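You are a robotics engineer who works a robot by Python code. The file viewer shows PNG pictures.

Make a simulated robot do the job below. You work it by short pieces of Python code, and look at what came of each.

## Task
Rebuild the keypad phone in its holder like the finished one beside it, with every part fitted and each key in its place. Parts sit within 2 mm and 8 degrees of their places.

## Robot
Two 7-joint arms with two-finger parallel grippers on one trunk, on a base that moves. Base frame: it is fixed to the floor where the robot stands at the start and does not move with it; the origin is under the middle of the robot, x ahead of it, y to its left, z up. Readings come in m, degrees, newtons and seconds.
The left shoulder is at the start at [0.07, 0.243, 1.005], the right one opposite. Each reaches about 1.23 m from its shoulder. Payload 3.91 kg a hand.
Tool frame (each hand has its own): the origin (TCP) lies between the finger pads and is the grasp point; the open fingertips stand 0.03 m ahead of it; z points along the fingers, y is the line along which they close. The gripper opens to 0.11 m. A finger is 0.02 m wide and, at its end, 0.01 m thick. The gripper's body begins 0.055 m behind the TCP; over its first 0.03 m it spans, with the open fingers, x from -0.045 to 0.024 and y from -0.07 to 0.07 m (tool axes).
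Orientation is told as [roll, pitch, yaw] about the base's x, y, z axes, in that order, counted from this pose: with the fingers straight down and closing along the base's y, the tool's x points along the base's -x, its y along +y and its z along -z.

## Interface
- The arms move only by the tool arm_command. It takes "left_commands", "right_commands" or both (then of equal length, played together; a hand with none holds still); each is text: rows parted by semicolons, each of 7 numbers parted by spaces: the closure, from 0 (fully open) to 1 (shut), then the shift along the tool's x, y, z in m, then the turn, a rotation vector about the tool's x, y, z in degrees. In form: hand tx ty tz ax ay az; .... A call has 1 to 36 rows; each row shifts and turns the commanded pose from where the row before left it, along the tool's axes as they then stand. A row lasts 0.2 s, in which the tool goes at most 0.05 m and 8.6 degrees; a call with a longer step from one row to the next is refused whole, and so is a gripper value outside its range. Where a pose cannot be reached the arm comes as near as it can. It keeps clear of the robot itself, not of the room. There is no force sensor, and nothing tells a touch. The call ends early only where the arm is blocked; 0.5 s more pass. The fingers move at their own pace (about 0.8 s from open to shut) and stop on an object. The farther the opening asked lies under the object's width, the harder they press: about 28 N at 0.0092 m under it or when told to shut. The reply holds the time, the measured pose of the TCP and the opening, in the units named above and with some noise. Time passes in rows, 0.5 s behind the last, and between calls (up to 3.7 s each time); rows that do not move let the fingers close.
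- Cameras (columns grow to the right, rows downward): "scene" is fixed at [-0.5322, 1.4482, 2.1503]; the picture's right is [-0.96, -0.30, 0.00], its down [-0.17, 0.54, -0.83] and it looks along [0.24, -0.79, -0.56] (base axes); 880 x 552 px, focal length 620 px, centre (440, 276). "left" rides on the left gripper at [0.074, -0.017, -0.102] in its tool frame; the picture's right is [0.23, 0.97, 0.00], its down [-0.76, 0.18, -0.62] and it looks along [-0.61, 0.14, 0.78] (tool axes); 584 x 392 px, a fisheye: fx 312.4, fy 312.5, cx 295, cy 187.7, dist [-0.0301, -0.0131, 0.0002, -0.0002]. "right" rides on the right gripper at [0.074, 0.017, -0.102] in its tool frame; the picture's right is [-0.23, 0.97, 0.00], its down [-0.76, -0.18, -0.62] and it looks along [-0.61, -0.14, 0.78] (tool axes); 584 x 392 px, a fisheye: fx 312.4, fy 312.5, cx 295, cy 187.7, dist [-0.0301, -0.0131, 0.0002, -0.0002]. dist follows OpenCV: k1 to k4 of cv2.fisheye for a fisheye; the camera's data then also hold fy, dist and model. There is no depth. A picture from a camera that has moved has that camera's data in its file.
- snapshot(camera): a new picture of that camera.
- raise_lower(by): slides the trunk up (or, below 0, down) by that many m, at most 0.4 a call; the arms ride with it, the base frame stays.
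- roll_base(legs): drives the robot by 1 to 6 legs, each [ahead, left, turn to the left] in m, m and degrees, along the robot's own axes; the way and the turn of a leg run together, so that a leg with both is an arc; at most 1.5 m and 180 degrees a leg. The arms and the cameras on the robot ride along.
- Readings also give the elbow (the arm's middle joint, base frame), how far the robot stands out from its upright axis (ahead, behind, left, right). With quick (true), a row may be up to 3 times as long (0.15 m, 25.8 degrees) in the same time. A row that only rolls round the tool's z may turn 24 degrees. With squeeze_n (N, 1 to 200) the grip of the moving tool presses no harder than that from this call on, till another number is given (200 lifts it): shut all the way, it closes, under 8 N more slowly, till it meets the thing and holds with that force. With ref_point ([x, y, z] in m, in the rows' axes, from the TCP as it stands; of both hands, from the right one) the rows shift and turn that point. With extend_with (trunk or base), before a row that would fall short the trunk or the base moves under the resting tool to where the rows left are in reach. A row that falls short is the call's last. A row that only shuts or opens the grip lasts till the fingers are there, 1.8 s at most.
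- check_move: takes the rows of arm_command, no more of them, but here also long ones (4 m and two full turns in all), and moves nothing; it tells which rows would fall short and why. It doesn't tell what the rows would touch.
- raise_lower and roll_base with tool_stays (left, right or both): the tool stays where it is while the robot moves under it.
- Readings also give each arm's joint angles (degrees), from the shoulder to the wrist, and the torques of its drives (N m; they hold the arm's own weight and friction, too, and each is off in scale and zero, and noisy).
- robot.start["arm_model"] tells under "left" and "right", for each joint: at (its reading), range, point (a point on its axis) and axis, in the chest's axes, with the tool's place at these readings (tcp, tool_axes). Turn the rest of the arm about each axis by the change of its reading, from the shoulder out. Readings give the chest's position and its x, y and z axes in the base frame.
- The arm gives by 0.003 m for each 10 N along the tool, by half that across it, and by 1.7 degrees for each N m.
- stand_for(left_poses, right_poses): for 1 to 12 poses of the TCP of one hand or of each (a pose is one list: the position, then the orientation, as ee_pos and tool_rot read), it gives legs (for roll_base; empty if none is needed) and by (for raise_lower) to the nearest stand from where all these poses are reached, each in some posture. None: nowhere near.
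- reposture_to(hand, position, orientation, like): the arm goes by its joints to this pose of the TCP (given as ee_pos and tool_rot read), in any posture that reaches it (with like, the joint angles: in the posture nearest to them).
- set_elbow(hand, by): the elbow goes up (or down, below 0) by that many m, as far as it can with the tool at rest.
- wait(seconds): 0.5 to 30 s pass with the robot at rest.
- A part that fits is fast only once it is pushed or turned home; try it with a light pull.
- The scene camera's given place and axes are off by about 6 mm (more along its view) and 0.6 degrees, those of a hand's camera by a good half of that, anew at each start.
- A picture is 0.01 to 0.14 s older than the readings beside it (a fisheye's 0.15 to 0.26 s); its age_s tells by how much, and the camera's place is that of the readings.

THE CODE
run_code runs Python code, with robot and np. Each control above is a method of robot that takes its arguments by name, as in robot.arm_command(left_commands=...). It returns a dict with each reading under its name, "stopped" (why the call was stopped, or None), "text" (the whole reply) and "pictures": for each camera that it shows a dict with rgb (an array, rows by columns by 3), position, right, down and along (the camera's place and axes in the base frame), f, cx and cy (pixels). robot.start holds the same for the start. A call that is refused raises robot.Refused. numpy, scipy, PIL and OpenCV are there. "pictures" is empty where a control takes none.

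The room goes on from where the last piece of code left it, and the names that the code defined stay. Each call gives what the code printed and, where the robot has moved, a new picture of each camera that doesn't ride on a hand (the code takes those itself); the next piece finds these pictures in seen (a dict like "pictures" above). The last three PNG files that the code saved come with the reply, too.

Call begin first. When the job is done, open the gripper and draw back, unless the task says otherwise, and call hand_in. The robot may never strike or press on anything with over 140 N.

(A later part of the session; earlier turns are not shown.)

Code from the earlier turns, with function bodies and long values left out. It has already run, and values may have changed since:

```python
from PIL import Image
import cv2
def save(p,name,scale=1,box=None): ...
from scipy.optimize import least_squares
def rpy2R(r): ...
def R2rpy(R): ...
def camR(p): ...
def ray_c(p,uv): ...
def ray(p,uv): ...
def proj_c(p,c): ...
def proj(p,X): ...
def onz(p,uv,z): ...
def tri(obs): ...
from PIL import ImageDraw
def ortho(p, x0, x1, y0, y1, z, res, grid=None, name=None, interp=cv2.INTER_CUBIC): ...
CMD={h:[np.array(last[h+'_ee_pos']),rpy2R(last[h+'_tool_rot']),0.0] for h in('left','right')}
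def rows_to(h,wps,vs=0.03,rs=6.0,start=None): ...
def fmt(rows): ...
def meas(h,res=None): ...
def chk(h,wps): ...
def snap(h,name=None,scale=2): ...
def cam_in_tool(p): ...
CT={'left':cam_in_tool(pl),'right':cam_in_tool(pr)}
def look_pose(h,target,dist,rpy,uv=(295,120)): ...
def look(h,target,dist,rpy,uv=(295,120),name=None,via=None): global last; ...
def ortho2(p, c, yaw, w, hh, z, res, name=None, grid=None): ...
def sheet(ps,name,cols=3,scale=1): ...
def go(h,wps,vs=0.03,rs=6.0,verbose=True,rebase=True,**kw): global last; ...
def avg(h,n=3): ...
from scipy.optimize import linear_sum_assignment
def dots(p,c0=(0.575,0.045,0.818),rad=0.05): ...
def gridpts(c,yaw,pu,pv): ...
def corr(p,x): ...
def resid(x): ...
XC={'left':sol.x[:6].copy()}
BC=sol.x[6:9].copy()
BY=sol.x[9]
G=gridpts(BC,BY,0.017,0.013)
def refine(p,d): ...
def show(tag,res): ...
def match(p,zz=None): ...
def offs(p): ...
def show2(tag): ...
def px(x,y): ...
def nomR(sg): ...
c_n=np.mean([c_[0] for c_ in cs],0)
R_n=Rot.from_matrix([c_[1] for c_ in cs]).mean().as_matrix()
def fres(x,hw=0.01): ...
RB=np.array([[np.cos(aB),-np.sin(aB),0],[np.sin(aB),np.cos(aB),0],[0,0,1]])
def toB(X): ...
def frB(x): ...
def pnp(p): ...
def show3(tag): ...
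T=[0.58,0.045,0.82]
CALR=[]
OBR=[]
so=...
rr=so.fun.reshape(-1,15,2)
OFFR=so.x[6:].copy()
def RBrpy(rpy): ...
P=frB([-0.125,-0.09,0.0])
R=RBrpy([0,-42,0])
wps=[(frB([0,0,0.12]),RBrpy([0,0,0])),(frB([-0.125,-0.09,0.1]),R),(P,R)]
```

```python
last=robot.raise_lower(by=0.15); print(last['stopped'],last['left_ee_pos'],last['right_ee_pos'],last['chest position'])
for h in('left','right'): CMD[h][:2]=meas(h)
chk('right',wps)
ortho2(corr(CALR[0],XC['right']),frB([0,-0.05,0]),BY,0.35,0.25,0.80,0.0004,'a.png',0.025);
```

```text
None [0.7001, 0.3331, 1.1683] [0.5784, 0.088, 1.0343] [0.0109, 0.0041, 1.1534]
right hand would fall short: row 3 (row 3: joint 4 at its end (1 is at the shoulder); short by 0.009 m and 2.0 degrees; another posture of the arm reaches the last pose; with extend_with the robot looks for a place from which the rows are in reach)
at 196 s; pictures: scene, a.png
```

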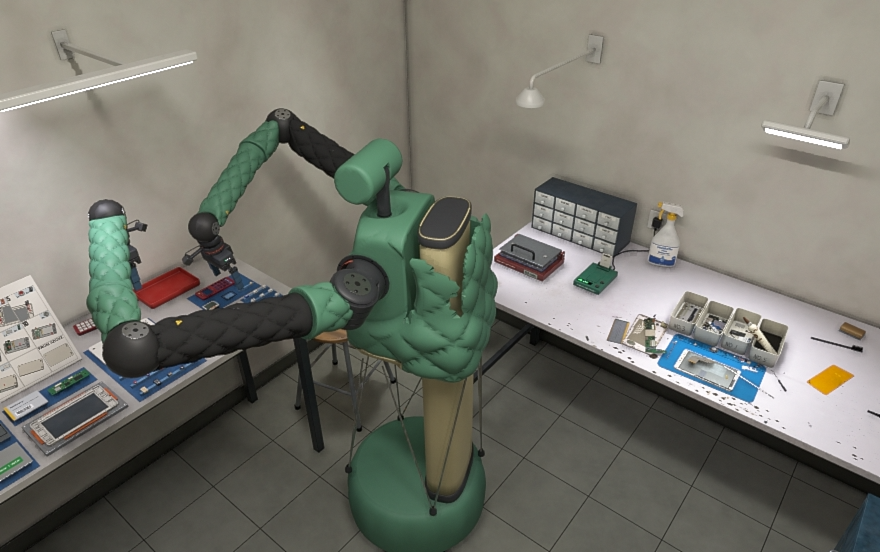

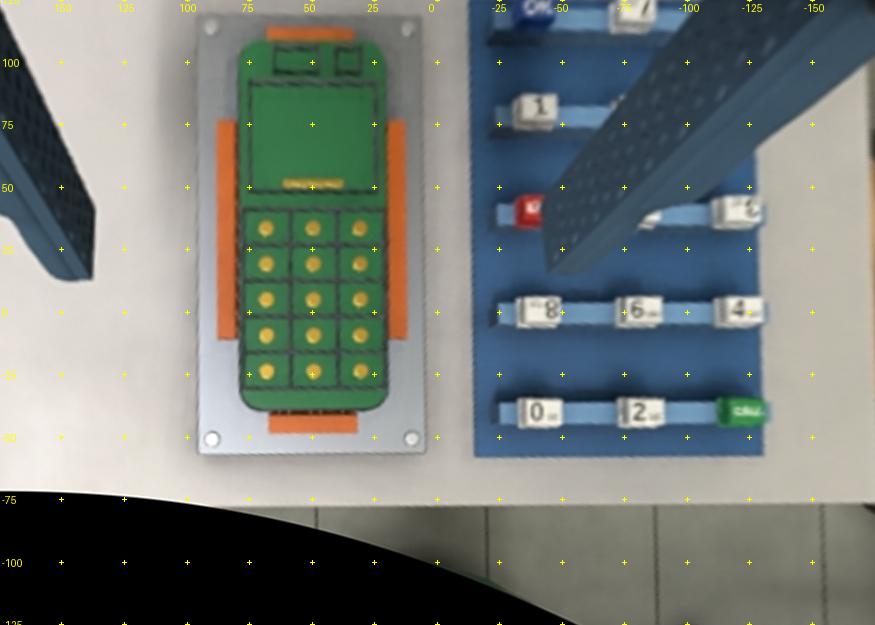

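```python
R=RBrpy([0,-40,0])
wps=[(frB([0,-0.06,0.12]),RBrpy([0,0,0])),(frB([-0.07,-0.06,0.07]),R),(frB([-0.112,-0.06,0.035]),R),(frB([-0.112,-0.06,0.005]),R)]
r_=chk('right',wps)
if 'every row' in r_['text']:
    go('right',wps); last=robot.wait(seconds=0.5); ps1=avg('right',4); save(ps1,'a.png',2)
    save(ps1,'b.png',5,(130,70,470,240))
```

```text
every row is in reach
right pos [0.4539 0.0239 0.8263] rot [-0.3, -39.9, -21.2] w 0.11 err mm [ 0.5 -4.   2.4] deg [-0.18  0.18  0.19] j7 -22.1 t 202.1
at 203 s; pictures: scene, a.png, b.png
```

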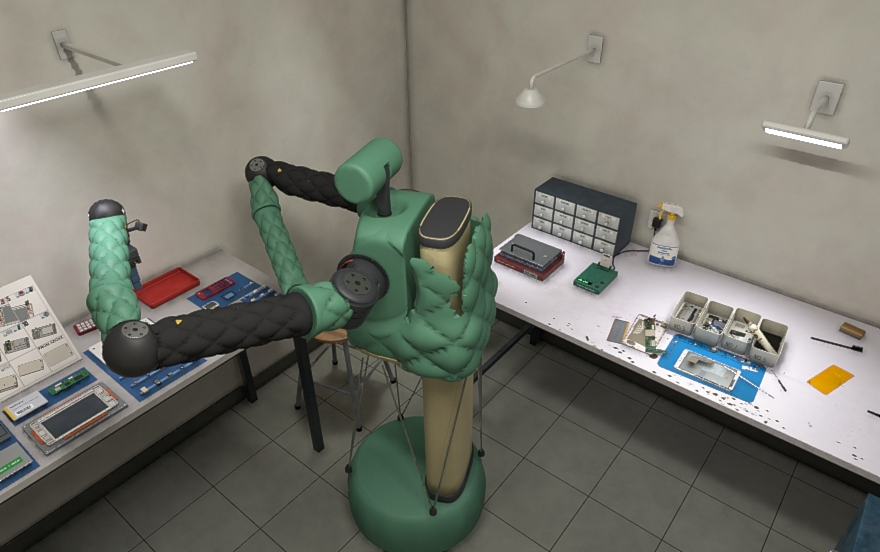

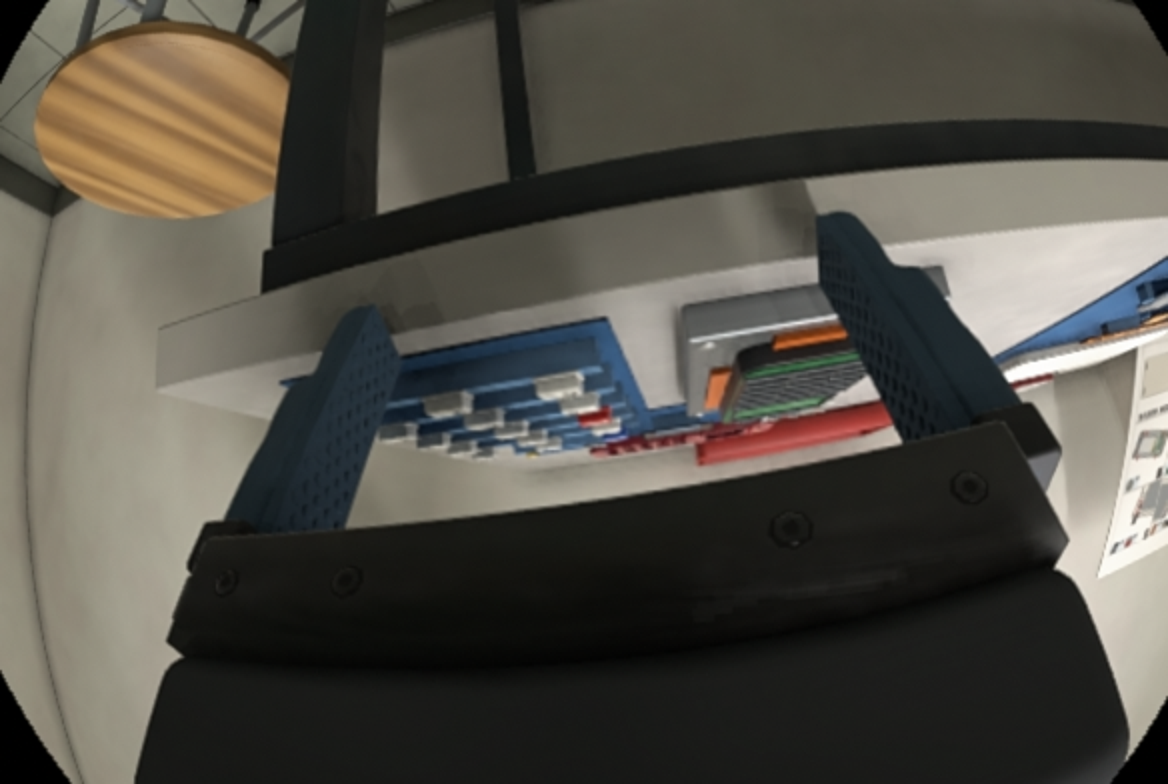

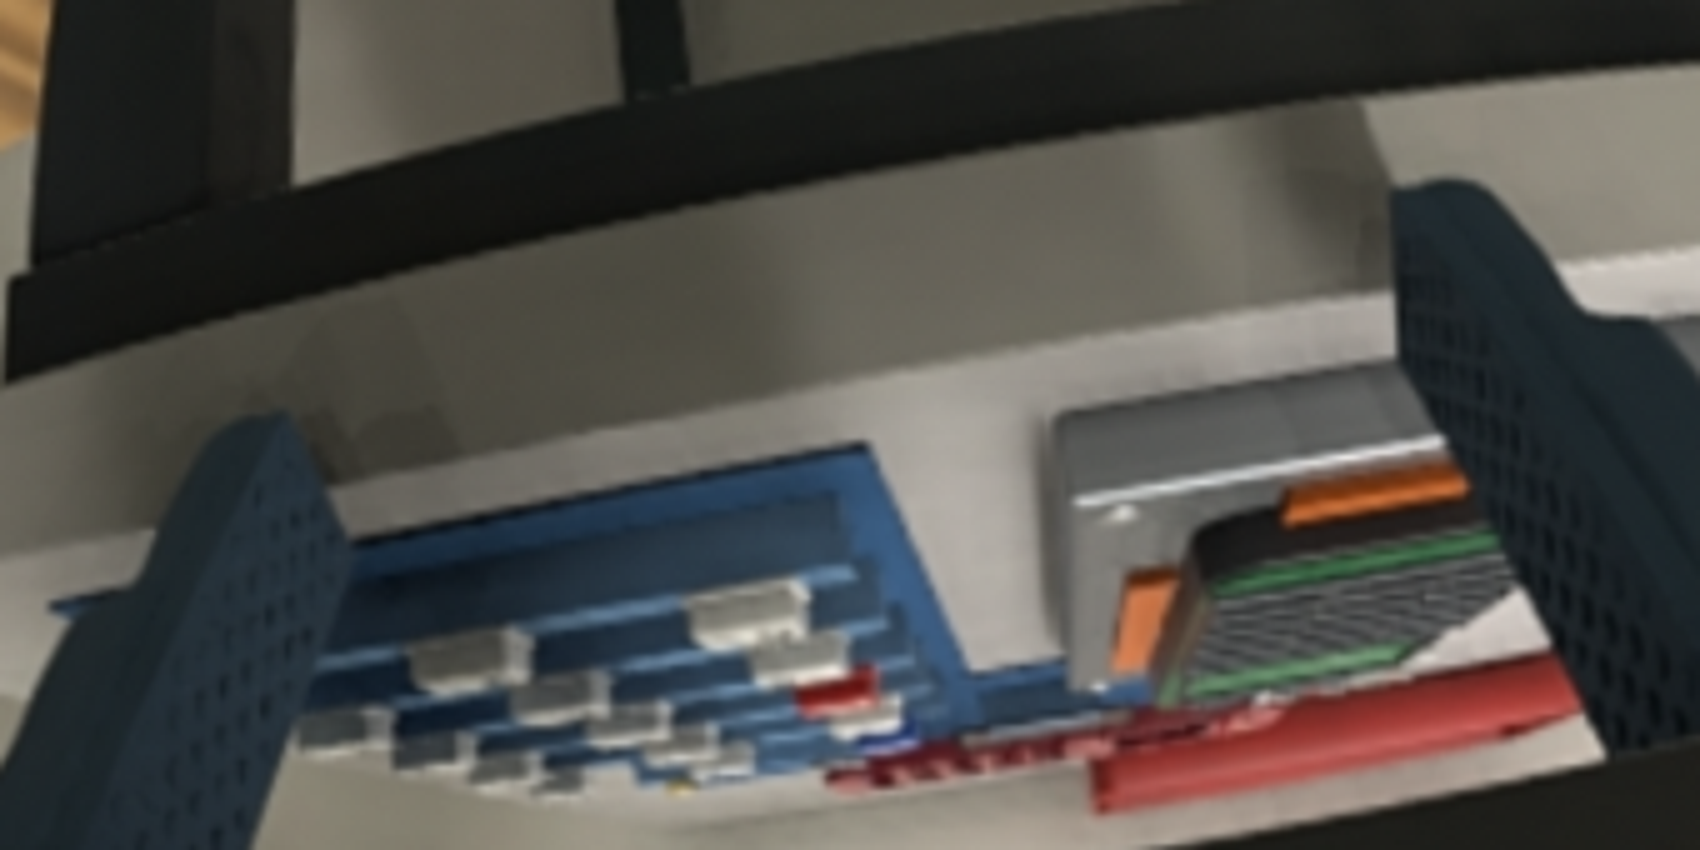

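```python
def plane_view(p,o,e1,e2,w,hh,res):
    # o centre (base), e1 = picture right, e2 = picture up
    nv=int(round(hh/res)); nu=int(round(w/res))
    X=np.array(o)+((np.arange(nu)-(nu-1)/2)*res)[None,:,None]*np.array(e1)-((np.arange(nv)-(nv-1)/2)*res)[:,None,None]*np.array(e2)
    uv=proj(p,X).astype(np.float32)
    return cv2.remap(p['rgb'],uv[...,0],uv[...,1],cv2.INTER_CUBIC)
def stack(ims,mask=None,ref=0,sharp=0,mode=cv2.MOTION_TRANSLATION):
    g=[cv2.cvtColor(i,cv2.COLOR_RGB2GRAY).astype(np.float32) for i in ims]; out=[];Ws=[]
    for im,gg in zip(ims,g):
        W=np.eye(2,3,dtype=np.float32)
        try:
            for k in (31,5): _,W=cv2.findTransformECC(g[ref],gg,W,mode,(3,60,1e-5),mask,k)
        except cv2.error: continue
        out.append(cv2.warpAffine(im,W,im.shape[1::-1],flags=cv2.INTER_CUBIC|cv2.WARP_INVERSE_MAP,borderMode=cv2.BORDER_REPLICATE).astype(float)); Ws.append(W[:,2])
    m=np.mean(out,0)
    if sharp: m=m+1.2*(m-cv2.GaussianBlur(m,(0,0),sharp))
    return np.clip(m,0,255).astype(np.uint8),np.array(Ws)
def gridded(im,res,grid,off=(0,0),sg=(1,1)):
    I=Image.fromarray(im); d=ImageDraw.Draw(I); nv,nu=im.shape[:2]
    for i in range(-int(nv*res/2/grid),int(nv*res/2/grid)+1):
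        v=(nv-1)/2-i*grid/res; d.text((2,v-5),'%g'%round((i*grid*sg[1]+off[1])*1e3,1),fill=(255,255,0))
        for j in range(-int(nu*res/2/grid),int(nu*res/2/grid)+1):
            u=(nu-1)/2+j*grid/res; d.line([(u-2,v),(u+2,v)],fill=(255,255,0)); d.line([(u,v-2),(u,v+2)],fill=(255,255,0))
            if i==0: d.text((u-8,2),'%g'%round((j*grid*sg[0]+off[0])*1e3,1),fill=(255,255,0))
    return np.array(I)
def cc(p):
    q=corr(p,XC[p['hand']])
    if p['hand']=='right': q['position']=q['position']-OFFR
    return q
def jit(h,n,amp=0.0015):
    global last
    out=[]; p0,R_,g=CMD[h]; p0=p0.copy()
    for k in range(n):
        d=np.random.uniform(-amp,amp,3) if k<n-1 else np.zeros(3)
        go(h,[(p0+d,None)],rebase=False,verbose=False); last=robot.wait(seconds=0.5); out.append(avg(h,2))
    return out
go('right',[(frB([-0.112,-0.04,-0.008]),None)])
SJ=jit('right',12)
eA,eB,eZ=RB[:,0],RB[:,1],RB[:,2]
ims=[plane_view(cc(p),frB([-0.043,-0.085,0]),-eB,eZ,0.05,0.04,0.00005) for p in SJ]
m,W=stack(ims,sharp=10); print(W.mean(0)*0.05,W.std(0)*0.05)
Image.fromarray(gridded(m,0.00005,0.005,(-0.085,0),(-1,1))).save('a.png')
ims=[plane_view(cc(p),frB([-0.033,-0.015,-0.005]),-eB,eZ,0.06,0.04,0.00005) for p in SJ]
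m,W=stack(ims,sharp=10); print(W.mean(0)*0.05,W.std(0)*0.05)
Image.fromarray(gridded(m,0.00005,0.005,(-0.015,-0.005),(-1,1))).save('b.png'); print(toB(cc(SJ[0])['position']))
```

```text
right pos [0.462  0.0471 0.8101] rot [-0.2, -39.7, -21.3] w 0.11 err mm [ 1.2  0.6 -0.8] deg [ 0.14  0.16 -0.04] j7 -22.6 t 203.4
[-0.2287 -0.0453] [0.9339 0.5067]
[-0.1084 -0.0308] [0.8597 0.4724]
[-0.2347 -0.0262  0.0225]
at 216 s; pictures: scene, a.png, b.png
```

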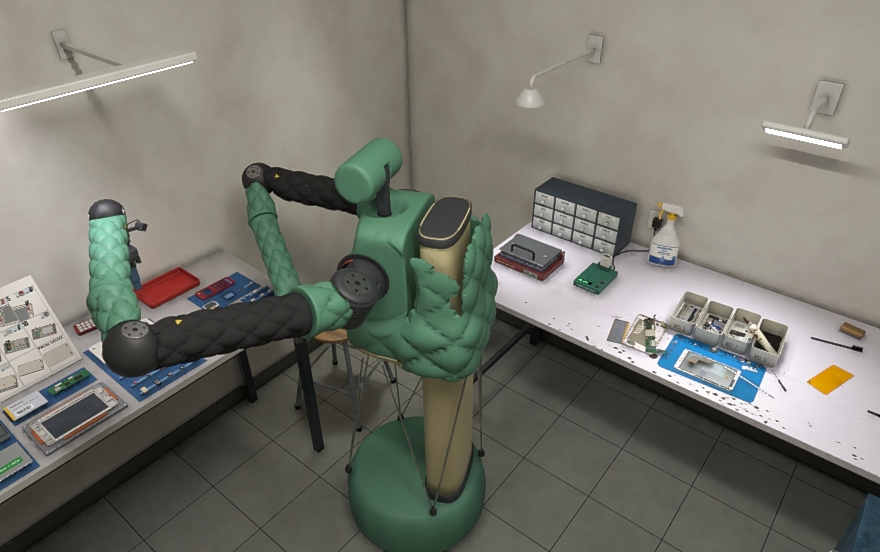

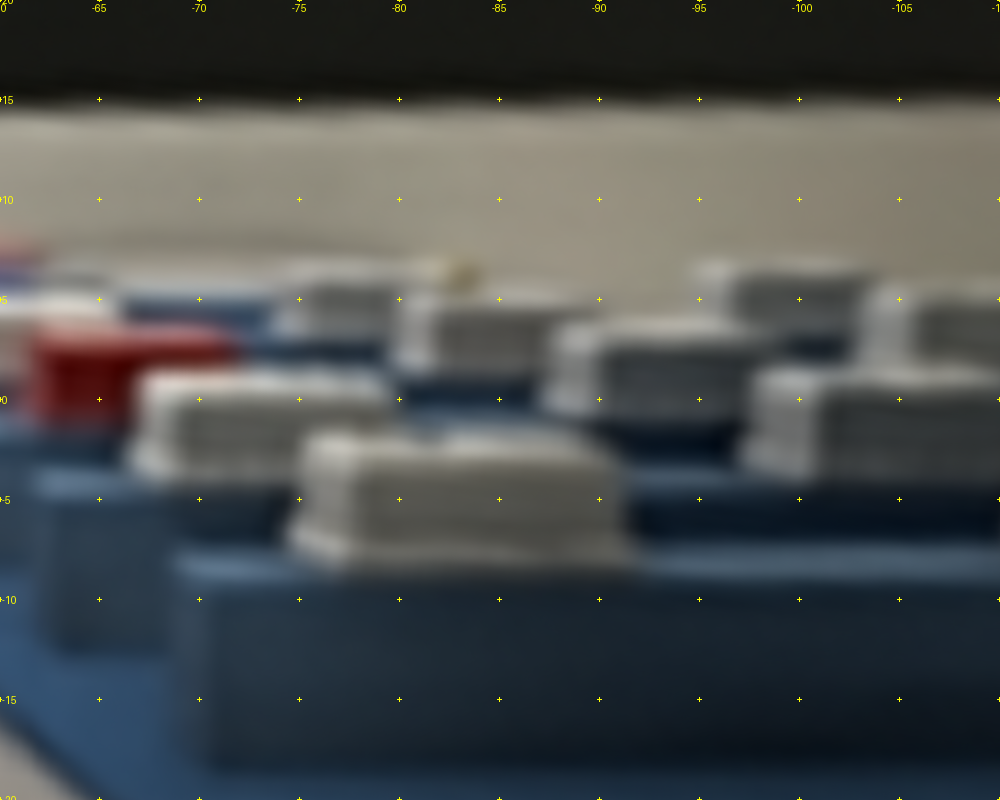

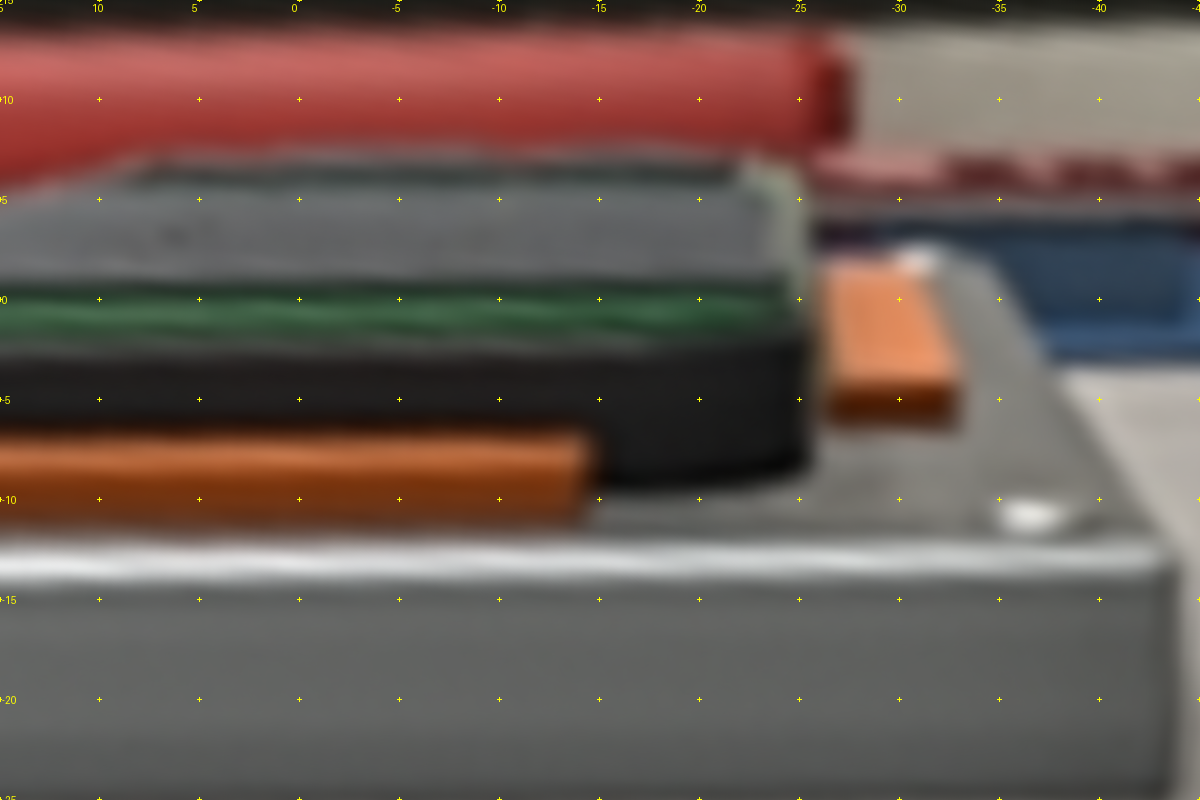

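```python
wps=[(frB([-0.17,-0.02,-0.06]),None)]
r_=chk('right',wps)
if 'every row' in r_['text']: go('right',wps)
R90=RBrpy([0,0,90]); R270=RBrpy([0,0,270]); R180=RBrpy([0,0,180]); R00=RBrpy([0,0,0])
def gw(w): return 1-w/0.11
go('left',[(frB([0.04,0.05,0.2]),R90,gw(0.016)),(frB([0.04,-0.05,0.10]),R90)])
SV=[]
def visit(x,R,n=2):
    global last
    go('left',[(frB(np.array(x)+[0,0,0.03]),R)],verbose=False); last=robot.wait(seconds=0.5); p=avg('left',n); p['w']=last['left_width']; return p
for x in [(0.04,-0.04,0.05),(0.04,-0.085,0.015),(0.0,-0.12,0.015),(0.08,-0.12,0.015),(0.04,-0.16,0.015),(0.0,-0.06,0.02)]:
    SV.append(visit(x,R90))
go('left',[(frB([0.04,-0.1,0.09]),R180),(None,R270)])
for x in [(0.04,-0.1,0.06),(0.04,-0.085,0.015),(0.0,-0.12,0.015),(0.08,-0.16,0.015),(0.04,-0.19,0.02),(0.10,-0.12,0.015)]:
    SV.append(visit(x,R270))
sheet(SV,'a.png')
```

```text
every row is in reach
right pos [0.4138 0.086  0.7584] rot [-0.3, -39.8, -21.3] w 0.11 err mm [-0.4 -0.4 -0.5] deg [0. 0. 0.] j7 -16.9 t 216.9
NOTE None ['left hand out of reach, approached as far as the arm can: row 14 (row 14: the arm would meet the other arm; short by 0.029 m and 0.0 degrees)']
Traceback (most recent call last):
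  File "code26", line 7, in <module>
    go('left',[(frB([0.04,0.05,0.2]),R90,gw(0.016)),(frB([0.04,-0.05,0.10]),R90)])
    ~~^^^^^^^^^^^^^^^^^^^^^^^^^^^^^^^^^^^^^^^^^^^^^^^^^^^^^^^^^^^^^^^^^^^^^^^^^^^^
  File "code12", line 13, in go
    p,R=meas(h); CMD[h]=[p,R,rows[i:i+36][-1][0]]; raise RuntimeError('move ended early at %s'%p)
                                                   ^^^^^^^^^^^^^^^^^^^^^^^^^^^^^^^^^^^^^^^^^^^^^^
RuntimeError: move ended early at [0.6214 0.036  0.9805]
at 221 s; pictures: scene
```

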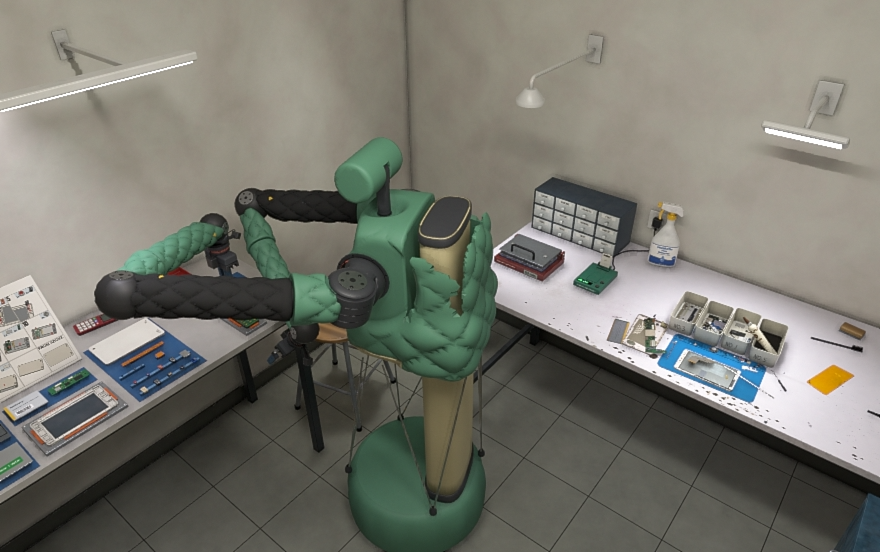

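```python
print(last['right_elbow'],last['right_joint angles'])
go('left',[([0.70,0.30,1.05],None)])
wps=[(frB([-0.14,-0.04,-0.02]),None),(frB([-0.11,-0.06,0.04]),None),(frB([-0.05,-0.06,0.10]),RBrpy([0,-20,0])),([0.55,-0.25,1.0],RBrpy([0,0,0])),([0.52,-0.55,1.0],rpy2R([0,0,-30]))]
r_=chk('right',wps)
if 'every row' in r_['text']: go('right',wps)
print(last['right_elbow'],last['right_joint angles'],last['stands out'])
```

```text
[0.6054, -0.1796, 1.1433] [90.8, -3.4, -125.1, 131.1, -126.5, 102.2, -17.0]
left pos [0.7011 0.3021 1.0509] rot [-0.2, 0.5, 68.4] w 0.0158 err mm [1.1 2.1 0.9] deg [-0.13 -0.06  0.  ] j7 -57.4 t 223.2
every row is in reach
right pos [ 0.519  -0.5505  1.0017] rot [0.1, -0.3, -30.2] w 0.11 err mm [-1.  -0.5  1.7] deg [-0.06 -0.31 -0.2 ] j7 -117.3 t 230.3
[0.0705, -0.7831, 1.1435] [111.3, 94.0, -104.9, 126.3, -87.8, 95.5, -117.3] [0.762, 0.27, 0.771, 0.869]
at 230 s; pictures: scene
```

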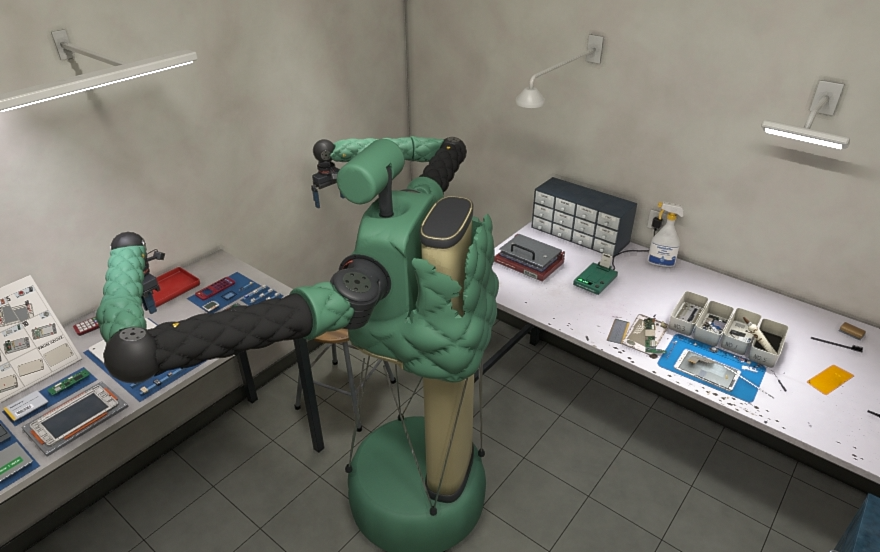

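```python
go('left',[(frB([0.04,0.05,0.2]),R90,gw(0.016)),(frB([0.04,-0.05,0.10]),R90)])
SV=[]
def visit(x,R,n=2):
    global last
    go('left',[(frB(np.array(x)+[0,0,0.03]),R)],verbose=False); last=robot.wait(seconds=0.5); p=avg('left',n); p['w']=last['left_width']; return p
for x in [(0.04,-0.0,0.05),(0.04,-0.085,0.015),(0.0,-0.12,0.015),(0.08,-0.12,0.015),(0.04,-0.16,0.015),(0.0,-0.04,0.02)]:
    SV.append(visit(x,R90))
go('left',[(frB([0.04,-0.1,0.09]),R180),(None,R270)])
for x in [(0.04,-0.1,0.06),(0.04,-0.085,0.015),(0.0,-0.12,0.015),(0.08,-0.16,0.015),(0.04,-0.19,0.02),(0.10,-0.12,0.015)]:
    SV.append(visit(x,R270))
sheet(SV,'a.png')
```

```text
left pos [ 0.5978 -0.0187  0.918 ] rot [0.1, 0.2, 68.5] w 0.0158 err mm [-0.6  0.1 -0.9] deg [-0.15  0.17  0.08] j7 -21.2 t 234.1
left pos [ 0.5815 -0.0672  0.9075] rot [0.0, -0.3, -111.5] w 0.0158 err mm [ 1.4 -1.9 -1.4] deg [-0.28  0.11  0.08] j7 163.1 t 250.0
at 259 s; pictures: scene, a.png
```

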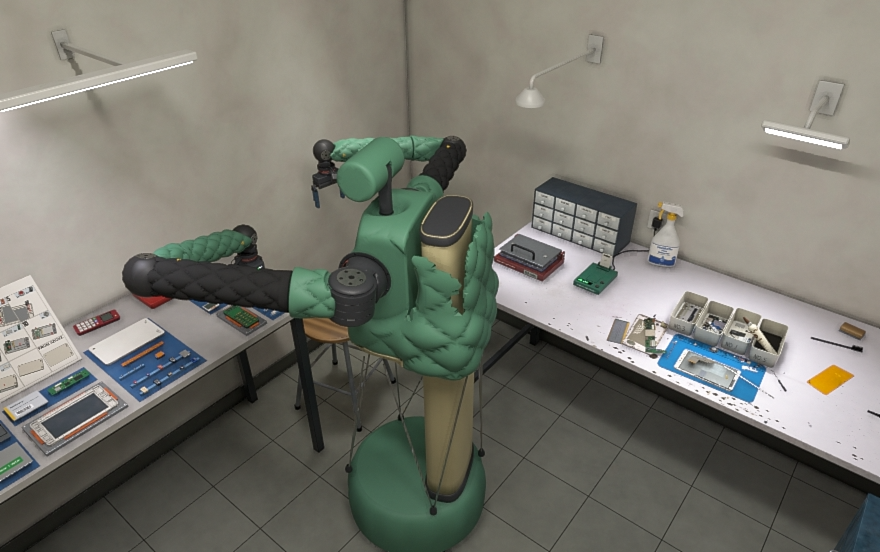

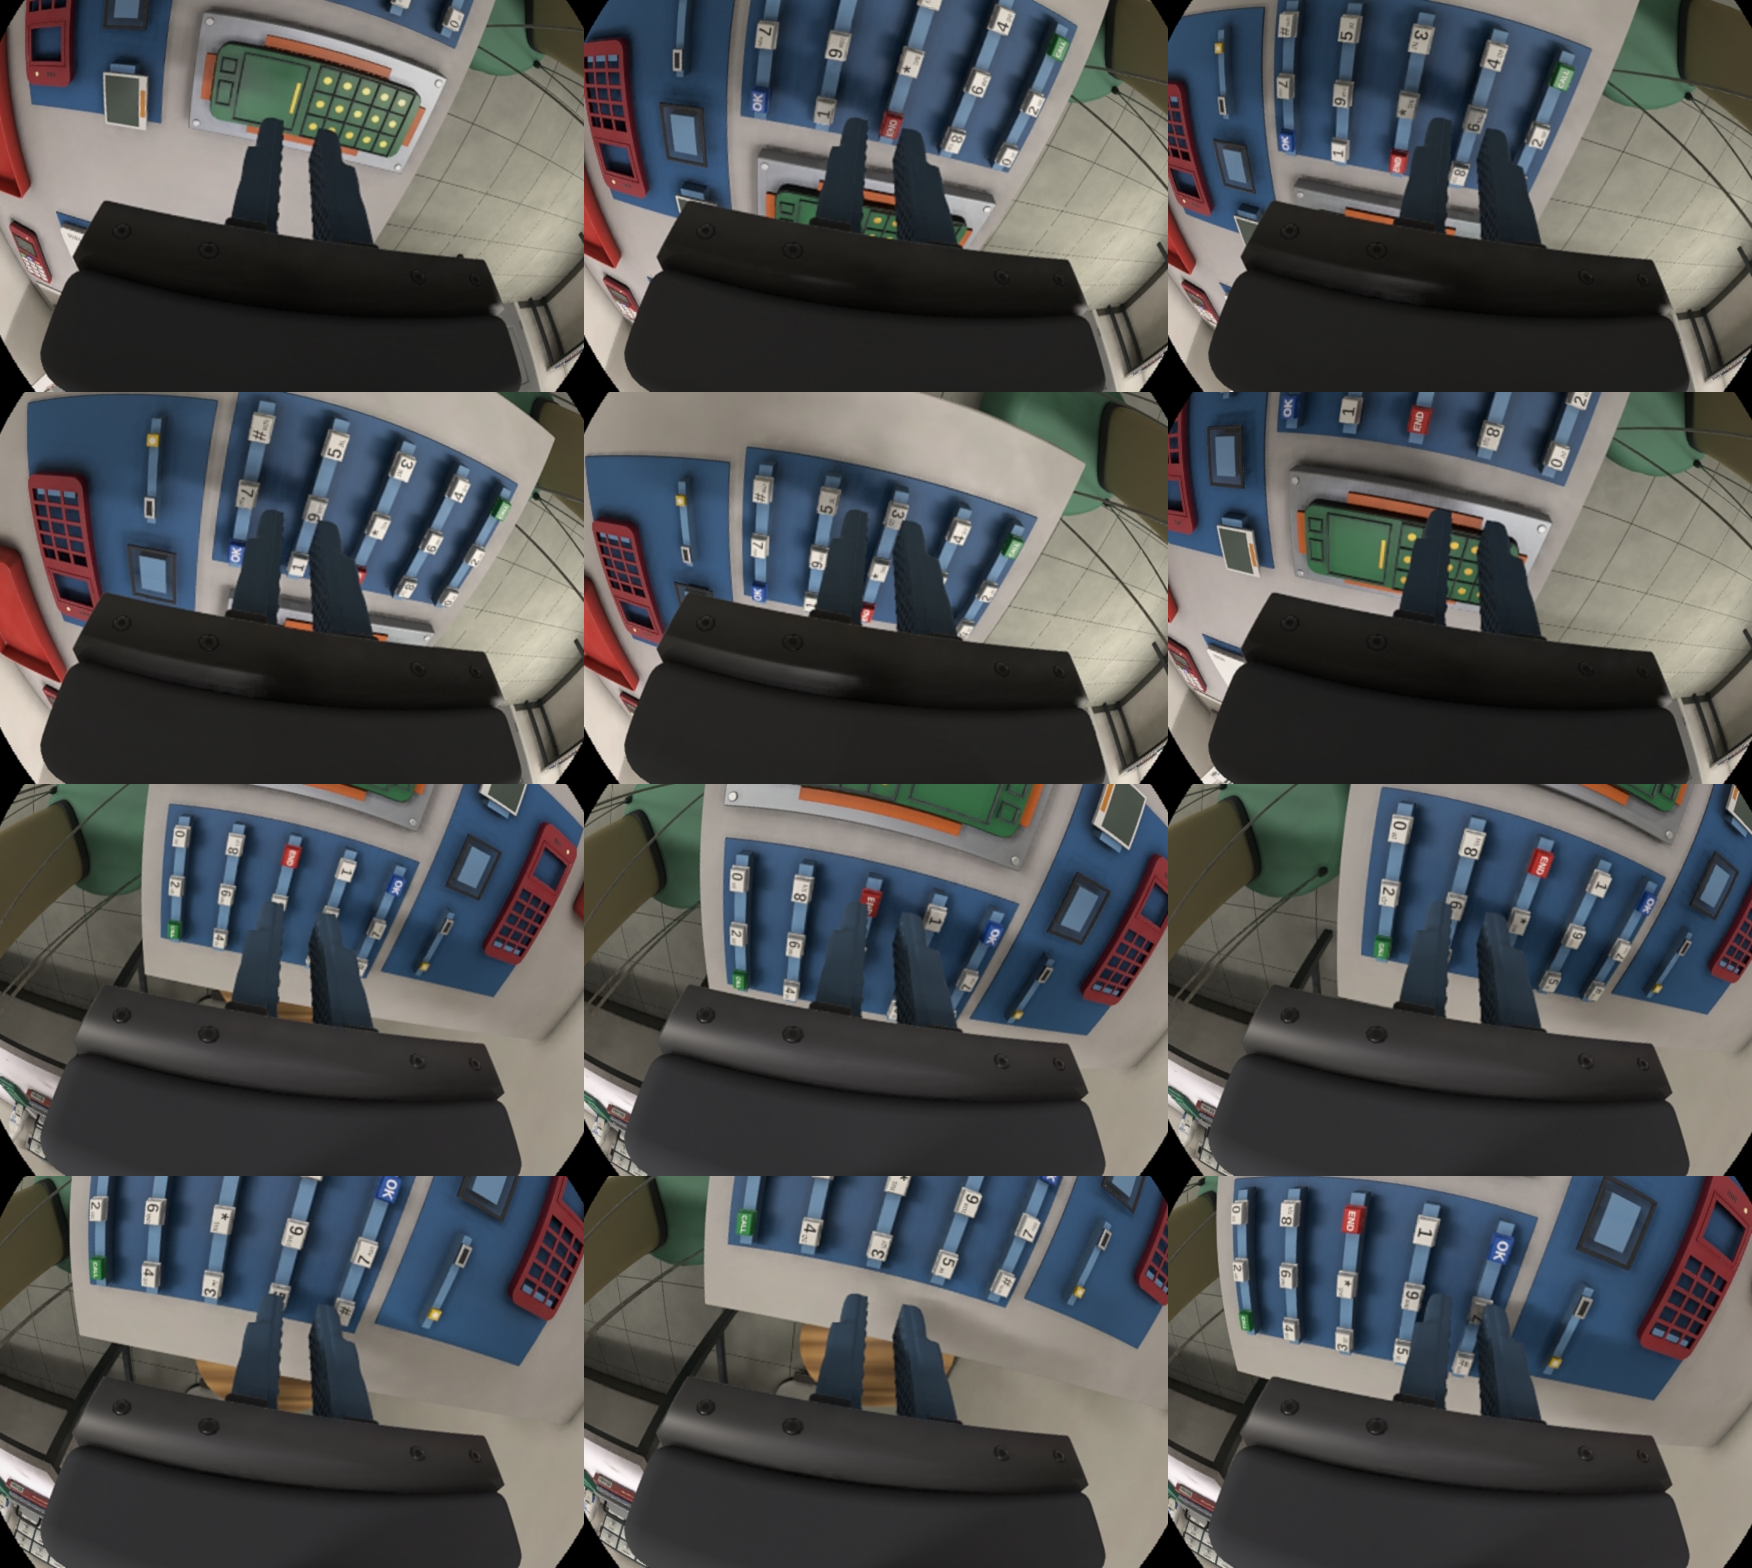

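```python
def oB(p,a,b,z,w,hh,res,grid=None,name=None):
    im=plane_view(p,frB([a,b,z]),-eB,eA,w,hh,res)
    if grid: im=gridded(im,res,grid,(b,a),(-1,1))
    if name: Image.fromarray(im).save(name)
    return im
oB(cc(SV[1]),0.04,-0.12,-0.003,0.14,0.2,0.00016,0.01,'a.png')
oB(cc(SV[9]),0.04,-0.12,-0.0085,0.14,0.2,0.00016,0.01,'b.png')
oB(cc(SV[6]),0.10,-0.07,-0.0185,0.28,0.36,0.0003,0.02,'c.png');
```

```text
at 259 s; pictures: a.png, b.png, c.png
```

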